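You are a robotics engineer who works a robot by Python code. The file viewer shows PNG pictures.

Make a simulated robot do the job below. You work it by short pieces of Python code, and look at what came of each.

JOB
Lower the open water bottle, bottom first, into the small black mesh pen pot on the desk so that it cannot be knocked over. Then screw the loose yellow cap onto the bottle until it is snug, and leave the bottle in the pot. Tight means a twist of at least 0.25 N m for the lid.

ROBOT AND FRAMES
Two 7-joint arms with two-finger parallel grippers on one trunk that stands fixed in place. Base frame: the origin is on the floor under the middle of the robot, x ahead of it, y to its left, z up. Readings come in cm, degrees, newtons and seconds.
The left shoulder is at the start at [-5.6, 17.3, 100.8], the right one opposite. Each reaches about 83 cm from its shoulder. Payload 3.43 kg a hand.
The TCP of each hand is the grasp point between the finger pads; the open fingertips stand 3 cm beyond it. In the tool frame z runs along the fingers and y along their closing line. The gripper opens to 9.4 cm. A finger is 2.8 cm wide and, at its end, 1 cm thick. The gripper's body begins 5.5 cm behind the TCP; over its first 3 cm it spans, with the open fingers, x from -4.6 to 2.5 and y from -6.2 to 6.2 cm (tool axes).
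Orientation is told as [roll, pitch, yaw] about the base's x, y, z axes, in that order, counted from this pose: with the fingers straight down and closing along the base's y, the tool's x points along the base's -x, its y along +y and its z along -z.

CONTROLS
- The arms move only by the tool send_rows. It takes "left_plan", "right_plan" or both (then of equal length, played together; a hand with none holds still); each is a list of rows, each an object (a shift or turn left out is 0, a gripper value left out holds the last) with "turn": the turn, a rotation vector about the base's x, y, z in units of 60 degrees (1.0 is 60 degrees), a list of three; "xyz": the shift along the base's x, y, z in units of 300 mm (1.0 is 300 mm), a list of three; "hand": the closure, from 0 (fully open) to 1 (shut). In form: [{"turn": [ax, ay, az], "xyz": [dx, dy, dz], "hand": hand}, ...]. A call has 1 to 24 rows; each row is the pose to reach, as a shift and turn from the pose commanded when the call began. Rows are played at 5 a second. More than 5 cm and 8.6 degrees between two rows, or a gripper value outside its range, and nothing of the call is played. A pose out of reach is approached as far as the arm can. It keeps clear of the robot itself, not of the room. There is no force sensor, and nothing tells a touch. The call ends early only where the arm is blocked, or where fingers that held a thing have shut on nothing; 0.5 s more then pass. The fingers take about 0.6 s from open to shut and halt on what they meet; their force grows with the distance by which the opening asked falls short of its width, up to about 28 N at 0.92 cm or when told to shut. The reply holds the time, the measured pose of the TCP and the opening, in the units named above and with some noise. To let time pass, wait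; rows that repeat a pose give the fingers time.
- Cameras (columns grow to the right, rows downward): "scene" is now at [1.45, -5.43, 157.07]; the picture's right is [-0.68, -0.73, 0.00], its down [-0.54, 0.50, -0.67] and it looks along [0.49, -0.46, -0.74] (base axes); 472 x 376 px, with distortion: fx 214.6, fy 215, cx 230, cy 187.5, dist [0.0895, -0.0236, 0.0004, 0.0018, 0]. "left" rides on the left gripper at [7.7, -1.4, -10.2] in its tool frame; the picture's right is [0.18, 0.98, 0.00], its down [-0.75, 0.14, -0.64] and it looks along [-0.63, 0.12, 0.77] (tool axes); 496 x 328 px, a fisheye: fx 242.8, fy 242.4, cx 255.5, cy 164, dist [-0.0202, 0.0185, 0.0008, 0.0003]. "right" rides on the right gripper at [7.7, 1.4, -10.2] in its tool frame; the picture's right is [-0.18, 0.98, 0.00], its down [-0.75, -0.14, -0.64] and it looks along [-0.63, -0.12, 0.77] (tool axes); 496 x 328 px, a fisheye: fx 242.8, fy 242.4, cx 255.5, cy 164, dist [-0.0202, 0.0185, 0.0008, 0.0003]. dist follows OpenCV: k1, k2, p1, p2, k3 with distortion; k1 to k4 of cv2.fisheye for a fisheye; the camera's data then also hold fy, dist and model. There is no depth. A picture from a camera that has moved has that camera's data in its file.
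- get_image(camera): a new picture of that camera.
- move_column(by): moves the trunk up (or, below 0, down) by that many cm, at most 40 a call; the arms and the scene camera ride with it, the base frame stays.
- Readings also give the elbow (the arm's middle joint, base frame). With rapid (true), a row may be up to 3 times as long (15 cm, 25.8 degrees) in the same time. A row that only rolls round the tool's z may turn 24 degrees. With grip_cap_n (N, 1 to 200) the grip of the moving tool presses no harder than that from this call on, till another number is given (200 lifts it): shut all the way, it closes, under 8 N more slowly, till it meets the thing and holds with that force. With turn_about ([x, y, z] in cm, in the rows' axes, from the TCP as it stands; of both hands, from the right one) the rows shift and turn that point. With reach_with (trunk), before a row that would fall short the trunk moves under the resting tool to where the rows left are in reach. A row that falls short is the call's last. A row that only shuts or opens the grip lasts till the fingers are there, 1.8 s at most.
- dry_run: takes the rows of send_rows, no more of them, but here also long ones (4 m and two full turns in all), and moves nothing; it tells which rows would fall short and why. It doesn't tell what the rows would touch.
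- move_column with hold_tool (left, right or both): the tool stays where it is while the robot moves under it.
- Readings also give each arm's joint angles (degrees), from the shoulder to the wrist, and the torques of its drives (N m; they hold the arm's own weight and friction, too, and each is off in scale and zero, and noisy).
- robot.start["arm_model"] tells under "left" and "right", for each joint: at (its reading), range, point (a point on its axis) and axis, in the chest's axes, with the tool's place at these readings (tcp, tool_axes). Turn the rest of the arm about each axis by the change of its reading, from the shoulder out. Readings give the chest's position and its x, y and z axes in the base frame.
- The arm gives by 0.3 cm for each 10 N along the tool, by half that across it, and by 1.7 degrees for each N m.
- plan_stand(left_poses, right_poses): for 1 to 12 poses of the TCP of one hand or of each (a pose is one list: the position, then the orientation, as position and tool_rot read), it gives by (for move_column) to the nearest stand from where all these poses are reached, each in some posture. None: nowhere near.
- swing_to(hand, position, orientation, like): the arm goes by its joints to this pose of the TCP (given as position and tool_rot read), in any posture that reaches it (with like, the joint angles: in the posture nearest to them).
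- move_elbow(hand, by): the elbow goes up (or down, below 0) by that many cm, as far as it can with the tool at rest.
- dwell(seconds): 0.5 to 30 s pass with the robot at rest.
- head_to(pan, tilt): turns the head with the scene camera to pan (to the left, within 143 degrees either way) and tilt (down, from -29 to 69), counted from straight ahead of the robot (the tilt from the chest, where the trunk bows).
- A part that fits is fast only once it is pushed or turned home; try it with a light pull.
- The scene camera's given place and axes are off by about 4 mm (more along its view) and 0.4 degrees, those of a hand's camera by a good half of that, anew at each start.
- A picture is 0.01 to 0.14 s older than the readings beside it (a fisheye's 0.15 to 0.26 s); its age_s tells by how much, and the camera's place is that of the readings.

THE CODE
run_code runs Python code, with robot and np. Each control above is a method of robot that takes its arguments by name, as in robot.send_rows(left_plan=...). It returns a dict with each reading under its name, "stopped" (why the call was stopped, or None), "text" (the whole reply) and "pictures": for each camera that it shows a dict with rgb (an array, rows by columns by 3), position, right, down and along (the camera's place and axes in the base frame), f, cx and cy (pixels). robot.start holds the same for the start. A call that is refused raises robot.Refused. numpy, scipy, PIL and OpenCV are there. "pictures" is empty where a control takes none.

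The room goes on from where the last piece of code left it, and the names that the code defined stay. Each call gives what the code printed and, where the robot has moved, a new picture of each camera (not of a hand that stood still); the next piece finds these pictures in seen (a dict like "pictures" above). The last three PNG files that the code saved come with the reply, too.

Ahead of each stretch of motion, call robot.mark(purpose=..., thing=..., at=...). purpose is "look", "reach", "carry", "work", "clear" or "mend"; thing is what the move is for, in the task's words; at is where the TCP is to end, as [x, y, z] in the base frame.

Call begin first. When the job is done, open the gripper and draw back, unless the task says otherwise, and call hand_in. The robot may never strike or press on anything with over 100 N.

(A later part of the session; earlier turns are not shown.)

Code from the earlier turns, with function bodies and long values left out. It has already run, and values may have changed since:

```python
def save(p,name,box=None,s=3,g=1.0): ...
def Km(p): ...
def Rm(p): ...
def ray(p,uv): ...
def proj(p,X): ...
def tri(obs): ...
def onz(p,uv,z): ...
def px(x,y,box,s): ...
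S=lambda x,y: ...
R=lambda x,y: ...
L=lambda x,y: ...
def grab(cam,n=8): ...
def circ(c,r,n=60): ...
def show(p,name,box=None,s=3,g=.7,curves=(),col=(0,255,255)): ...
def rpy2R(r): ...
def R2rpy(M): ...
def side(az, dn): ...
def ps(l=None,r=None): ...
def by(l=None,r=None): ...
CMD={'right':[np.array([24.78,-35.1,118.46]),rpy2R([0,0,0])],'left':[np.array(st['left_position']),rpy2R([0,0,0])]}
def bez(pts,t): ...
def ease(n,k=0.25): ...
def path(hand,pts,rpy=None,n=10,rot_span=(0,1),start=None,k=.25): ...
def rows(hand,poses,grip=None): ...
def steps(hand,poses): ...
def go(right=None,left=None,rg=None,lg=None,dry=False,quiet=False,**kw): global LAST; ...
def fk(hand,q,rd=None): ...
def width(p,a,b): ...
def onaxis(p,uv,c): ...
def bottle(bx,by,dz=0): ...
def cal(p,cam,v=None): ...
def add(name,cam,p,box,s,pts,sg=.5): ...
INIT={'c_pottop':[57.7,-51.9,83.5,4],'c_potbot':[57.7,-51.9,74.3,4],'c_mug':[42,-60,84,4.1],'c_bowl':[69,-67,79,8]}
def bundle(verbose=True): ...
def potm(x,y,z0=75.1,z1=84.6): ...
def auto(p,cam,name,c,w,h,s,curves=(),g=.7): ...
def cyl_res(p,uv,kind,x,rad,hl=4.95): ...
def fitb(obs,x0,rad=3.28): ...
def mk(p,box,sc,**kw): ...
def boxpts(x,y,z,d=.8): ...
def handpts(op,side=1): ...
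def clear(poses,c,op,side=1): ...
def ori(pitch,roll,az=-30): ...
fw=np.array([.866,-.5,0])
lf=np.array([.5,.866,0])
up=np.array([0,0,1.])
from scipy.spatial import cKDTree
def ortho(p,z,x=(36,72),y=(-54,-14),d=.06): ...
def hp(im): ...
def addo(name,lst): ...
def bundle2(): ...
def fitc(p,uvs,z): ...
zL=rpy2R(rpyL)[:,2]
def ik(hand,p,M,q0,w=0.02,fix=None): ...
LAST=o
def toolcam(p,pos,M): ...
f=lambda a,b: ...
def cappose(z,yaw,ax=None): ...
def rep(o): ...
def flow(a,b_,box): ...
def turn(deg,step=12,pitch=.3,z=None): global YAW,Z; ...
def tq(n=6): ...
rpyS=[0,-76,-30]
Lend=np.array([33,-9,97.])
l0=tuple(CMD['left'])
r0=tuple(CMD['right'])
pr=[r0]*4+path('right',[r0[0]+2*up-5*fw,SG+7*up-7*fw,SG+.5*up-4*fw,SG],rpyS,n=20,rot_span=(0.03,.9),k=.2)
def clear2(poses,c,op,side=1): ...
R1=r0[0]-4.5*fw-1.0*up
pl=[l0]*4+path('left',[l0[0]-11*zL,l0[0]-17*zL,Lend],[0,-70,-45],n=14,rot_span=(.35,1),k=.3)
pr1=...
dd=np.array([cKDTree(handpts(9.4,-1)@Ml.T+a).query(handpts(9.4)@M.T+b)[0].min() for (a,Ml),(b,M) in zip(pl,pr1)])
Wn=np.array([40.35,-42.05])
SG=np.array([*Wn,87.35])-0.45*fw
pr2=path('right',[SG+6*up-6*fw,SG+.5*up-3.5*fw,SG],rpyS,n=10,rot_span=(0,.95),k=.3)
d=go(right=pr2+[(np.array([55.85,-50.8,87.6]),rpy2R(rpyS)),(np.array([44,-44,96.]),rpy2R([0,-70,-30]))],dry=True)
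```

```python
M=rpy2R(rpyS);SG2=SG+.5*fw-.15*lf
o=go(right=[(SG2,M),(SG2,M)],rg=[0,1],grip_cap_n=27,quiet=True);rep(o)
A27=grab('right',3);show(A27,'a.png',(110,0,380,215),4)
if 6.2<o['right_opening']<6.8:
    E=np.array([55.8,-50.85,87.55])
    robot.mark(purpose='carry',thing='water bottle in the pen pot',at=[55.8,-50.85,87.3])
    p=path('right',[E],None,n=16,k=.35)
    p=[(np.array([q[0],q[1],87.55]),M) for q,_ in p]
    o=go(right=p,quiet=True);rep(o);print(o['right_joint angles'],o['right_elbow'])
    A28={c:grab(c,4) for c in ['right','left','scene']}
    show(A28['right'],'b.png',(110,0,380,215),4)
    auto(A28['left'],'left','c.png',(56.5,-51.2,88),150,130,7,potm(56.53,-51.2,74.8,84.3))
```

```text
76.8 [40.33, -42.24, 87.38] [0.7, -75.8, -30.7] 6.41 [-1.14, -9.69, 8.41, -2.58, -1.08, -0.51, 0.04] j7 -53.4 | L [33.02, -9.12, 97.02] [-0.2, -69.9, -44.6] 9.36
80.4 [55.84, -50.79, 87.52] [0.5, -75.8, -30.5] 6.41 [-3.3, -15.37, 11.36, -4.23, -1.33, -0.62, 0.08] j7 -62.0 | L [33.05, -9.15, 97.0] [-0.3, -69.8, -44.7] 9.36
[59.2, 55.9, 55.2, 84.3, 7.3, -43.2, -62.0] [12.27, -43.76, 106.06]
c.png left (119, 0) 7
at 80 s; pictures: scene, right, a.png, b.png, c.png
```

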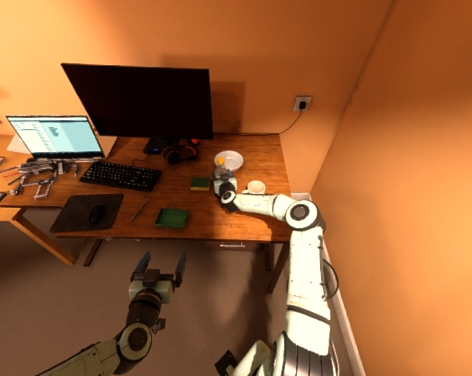

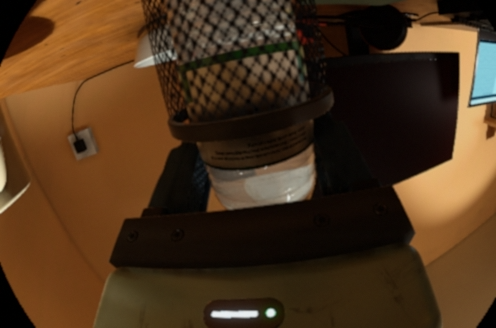

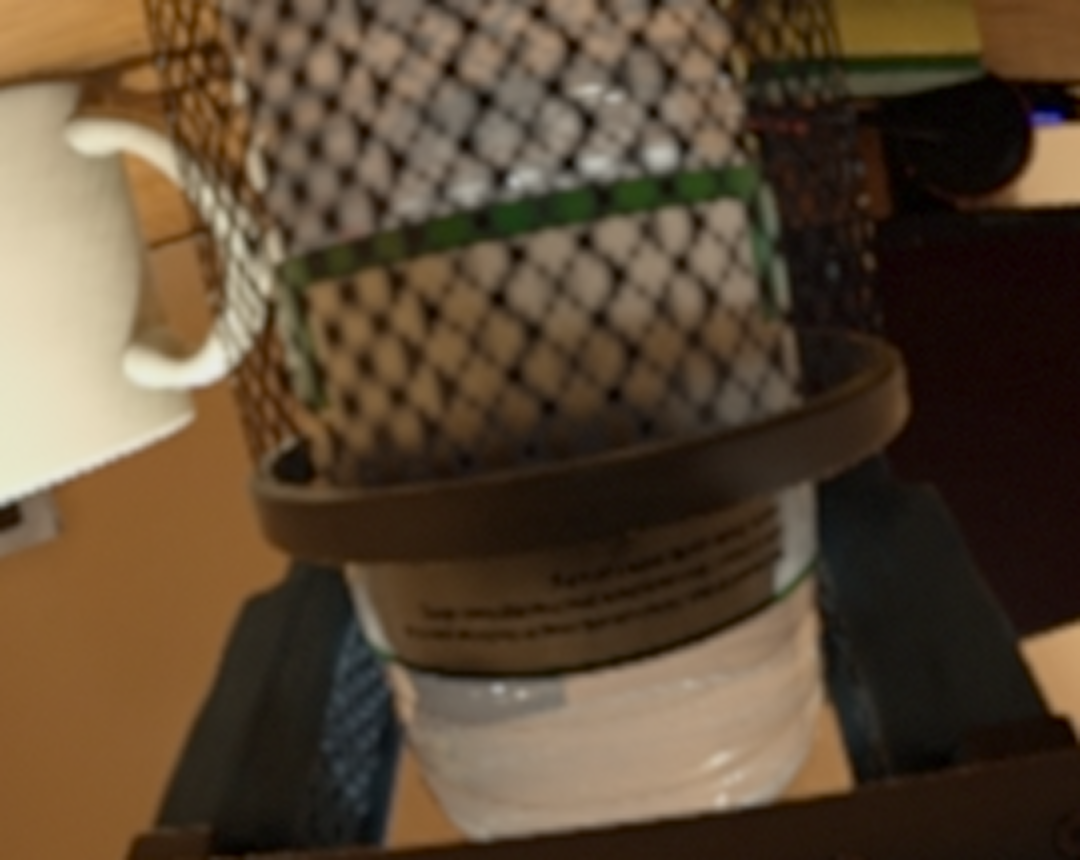

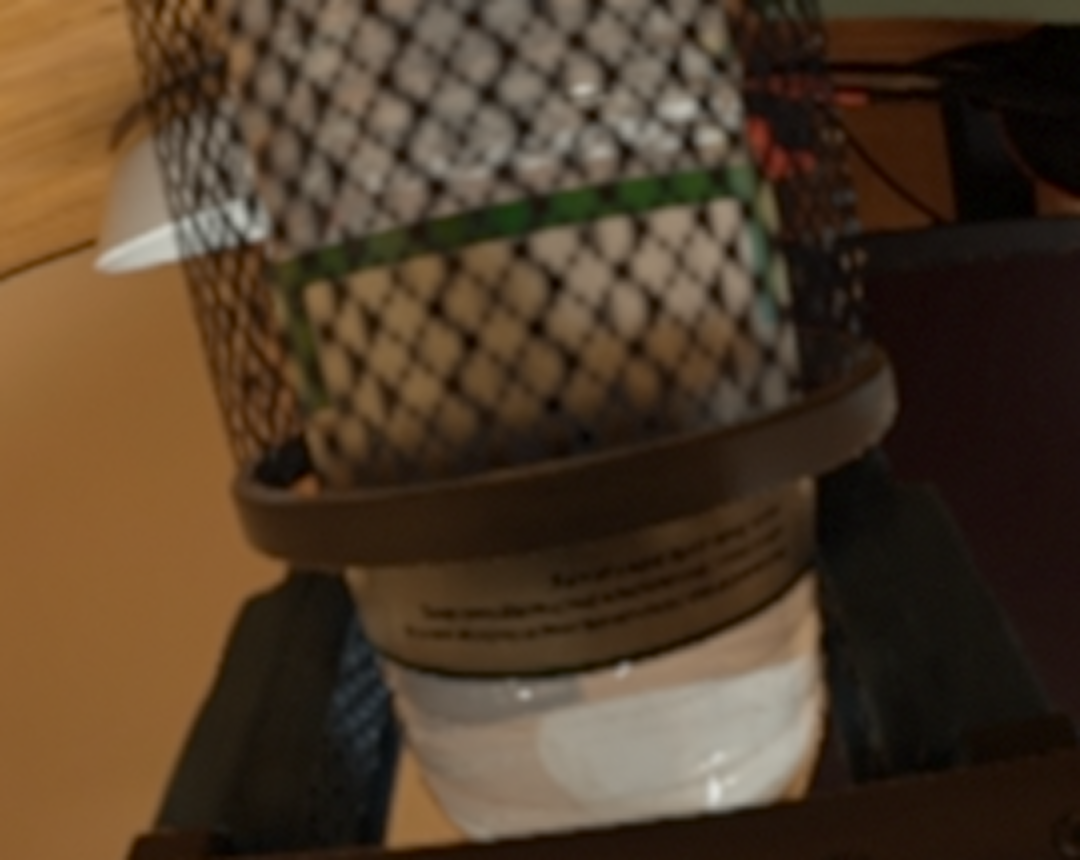

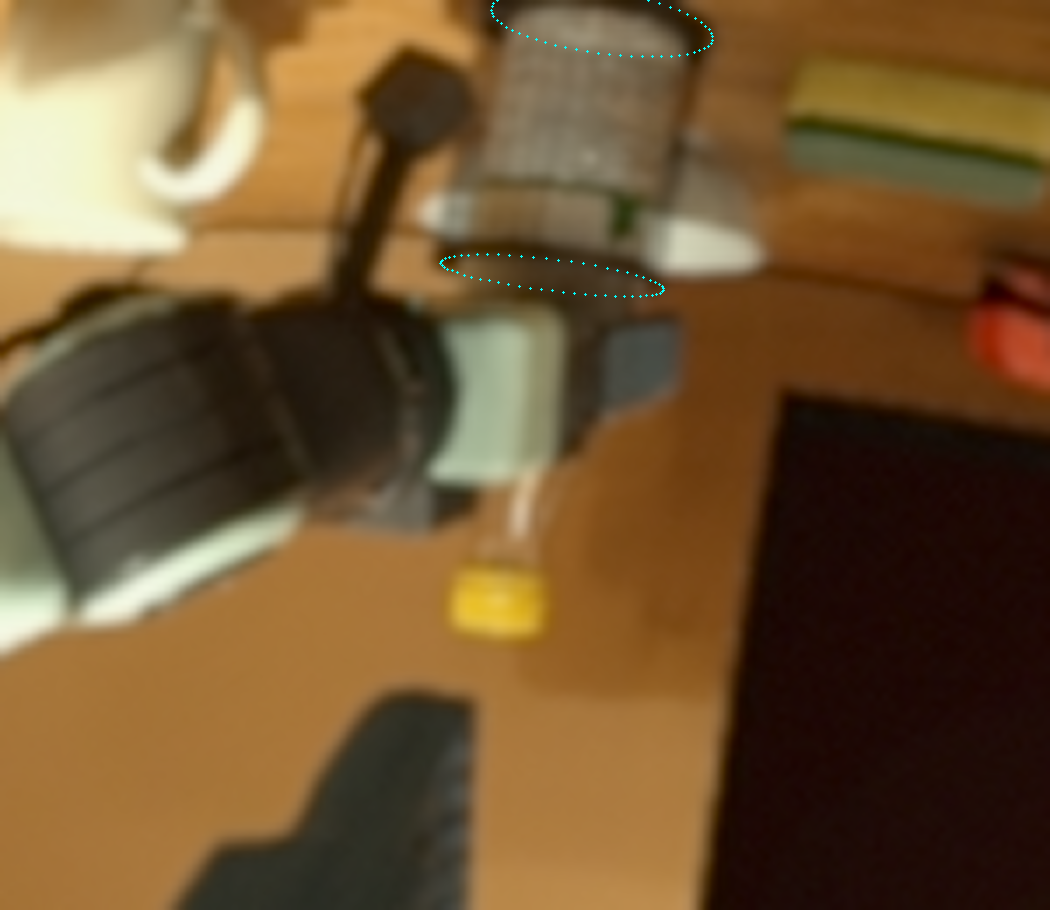

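```python
E0=np.array([55.8,-50.85,87.3]);E1=np.array([39.5,-41.5,98.5])
p=[(E0,M),(E0,M)]+path('right',[E0-7*fw+2.5*up,E1],[0,-62,-30],n=10,rot_span=(.3,1),k=.35,start=(E0,M))
print(clear2(p,(56.3,-51.15),9.4))
d=go(right=p,dry=True)
if 'every row' in d['text']:
    robot.mark(purpose='clear',thing='water bottle in the pen pot',at=[float(v) for v in E1])
    o=go(right=p,rg=[1]+[0]*11,quiet=True);rep(o)
    A29={c:grab(c,6) for c in ['right','left','scene']}
    show(A29['right'],'a.png',(150,0,350,160),6)
    auto(A29['left'],'left','b.png',(56.5,-51.2,88),150,130,7,potm(56.53,-51.2,74.8,84.3)+[circ(INIT['c_mug'][:3],4.03),circ(INIT['c_bowl'][:3],8.16)])
    show(A29['scene'],'c.png',(140,135,310,255),7)
```

```text
[ 1.39  1.39  1.39  1.39  1.47  2.47  4.51  7.24 10.1  12.55 14.39 15.1 ]
[(np.float64(3.3121301545315234), np.float64(2.6688162353696416))]
every row is in reach
83.5 [39.5, -41.21, 98.37] [0.2, -62.2, -30.0] 9.38 [-1.04, -5.26, 5.04, -4.69, -0.64, -0.41, 0.11] j7 -48.0 | L [33.02, -9.12, 97.01] [-0.2, -69.8, -44.7] 9.36
b.png left (119, 0) 7
at 84 s; pictures: scene, right, a.png, b.png, c.png
```

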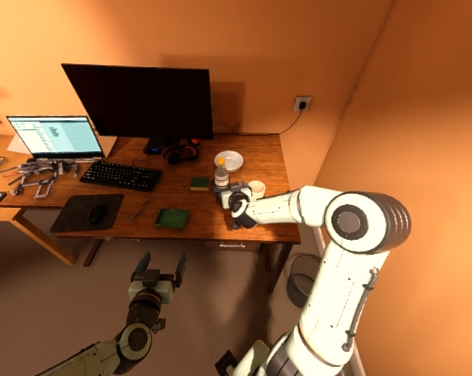

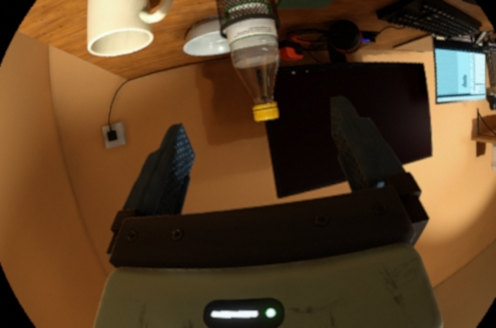

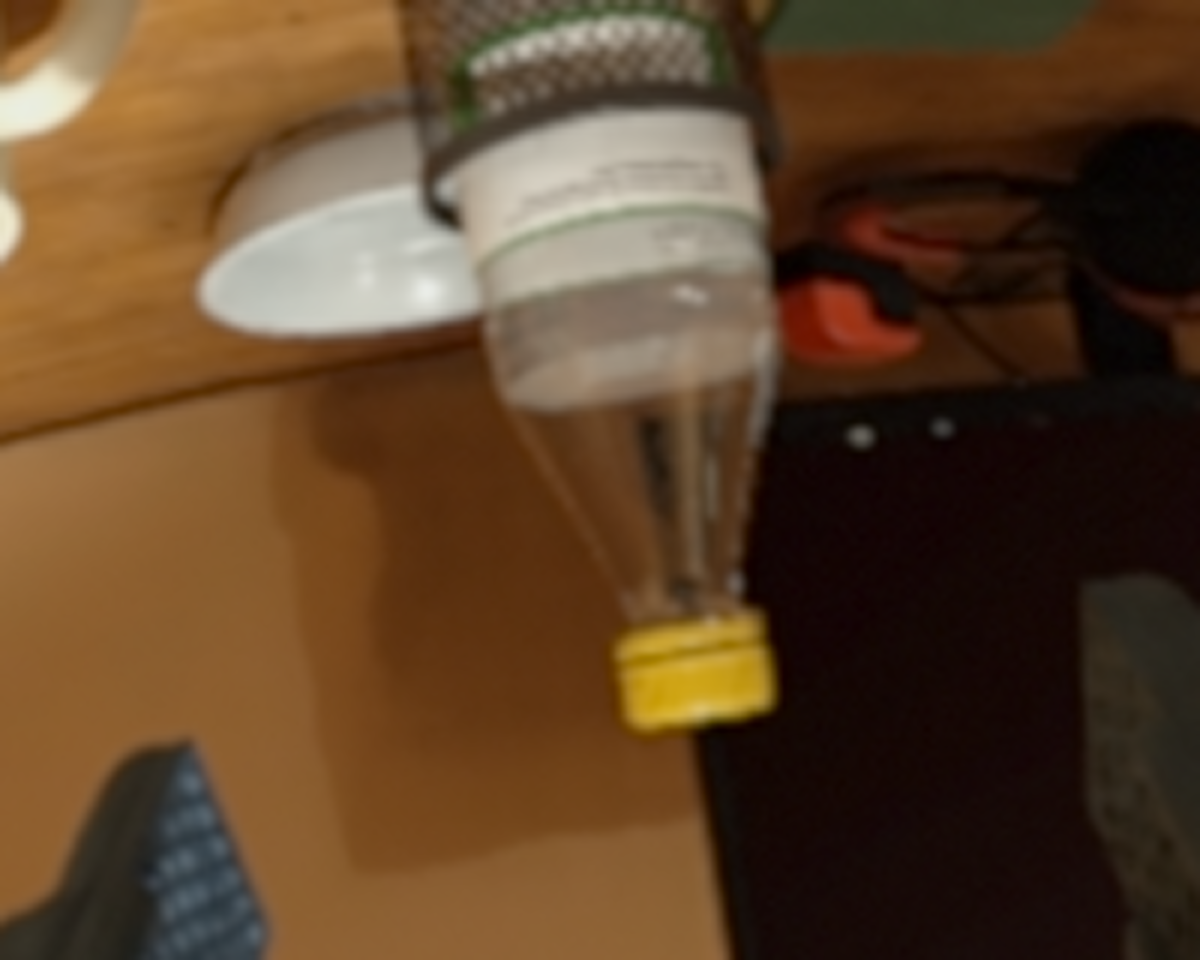

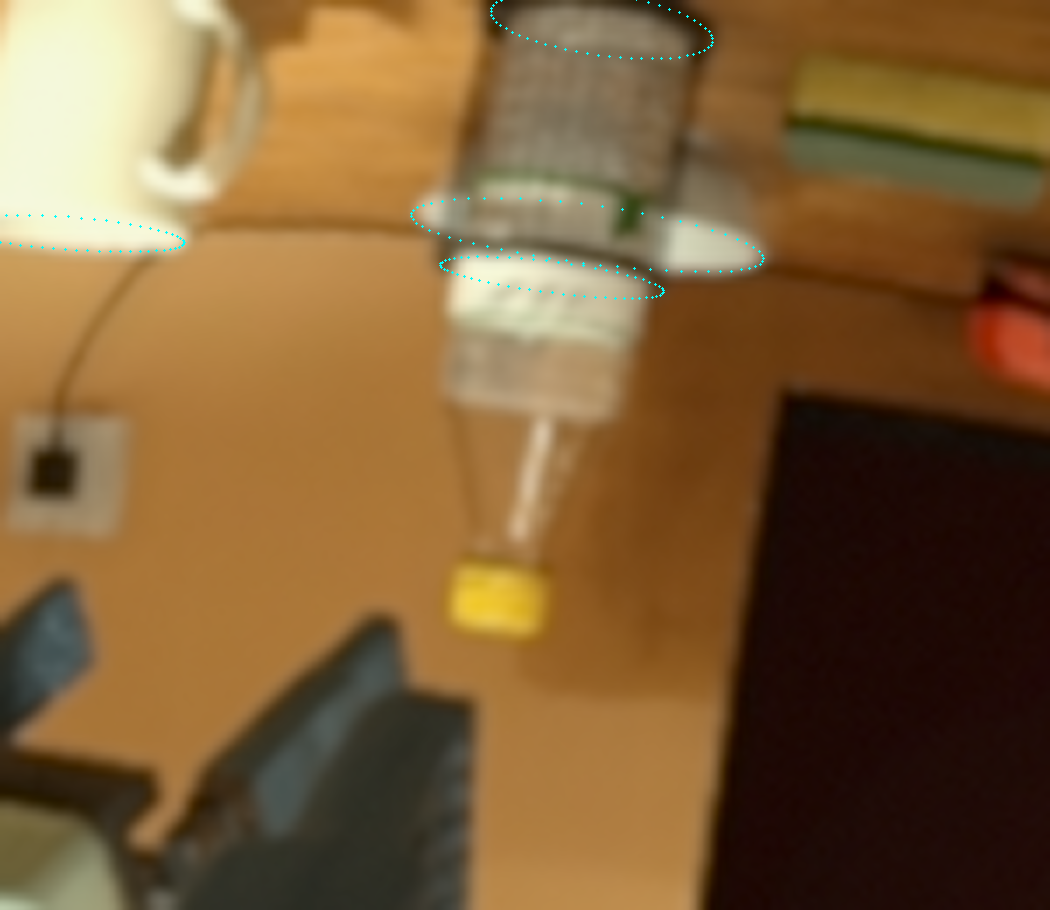

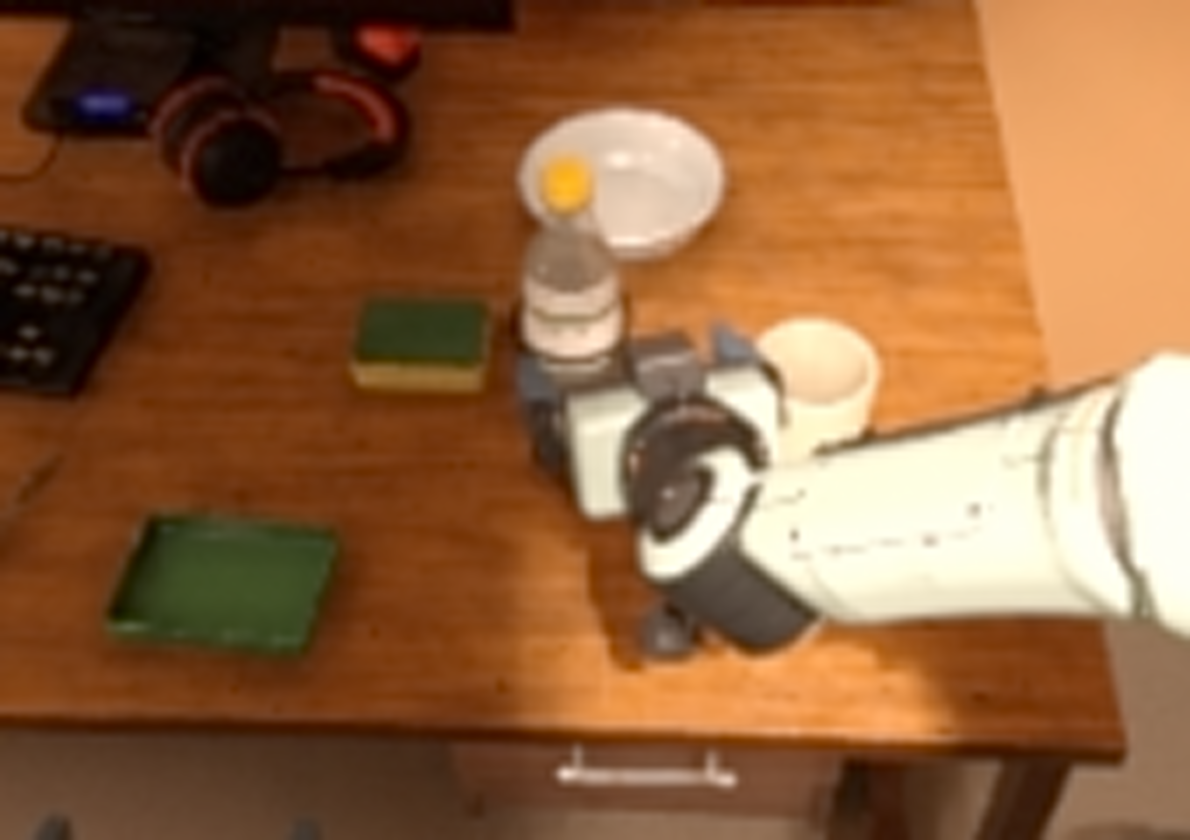

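Request:
hand_in()

```text
Handed in.
```

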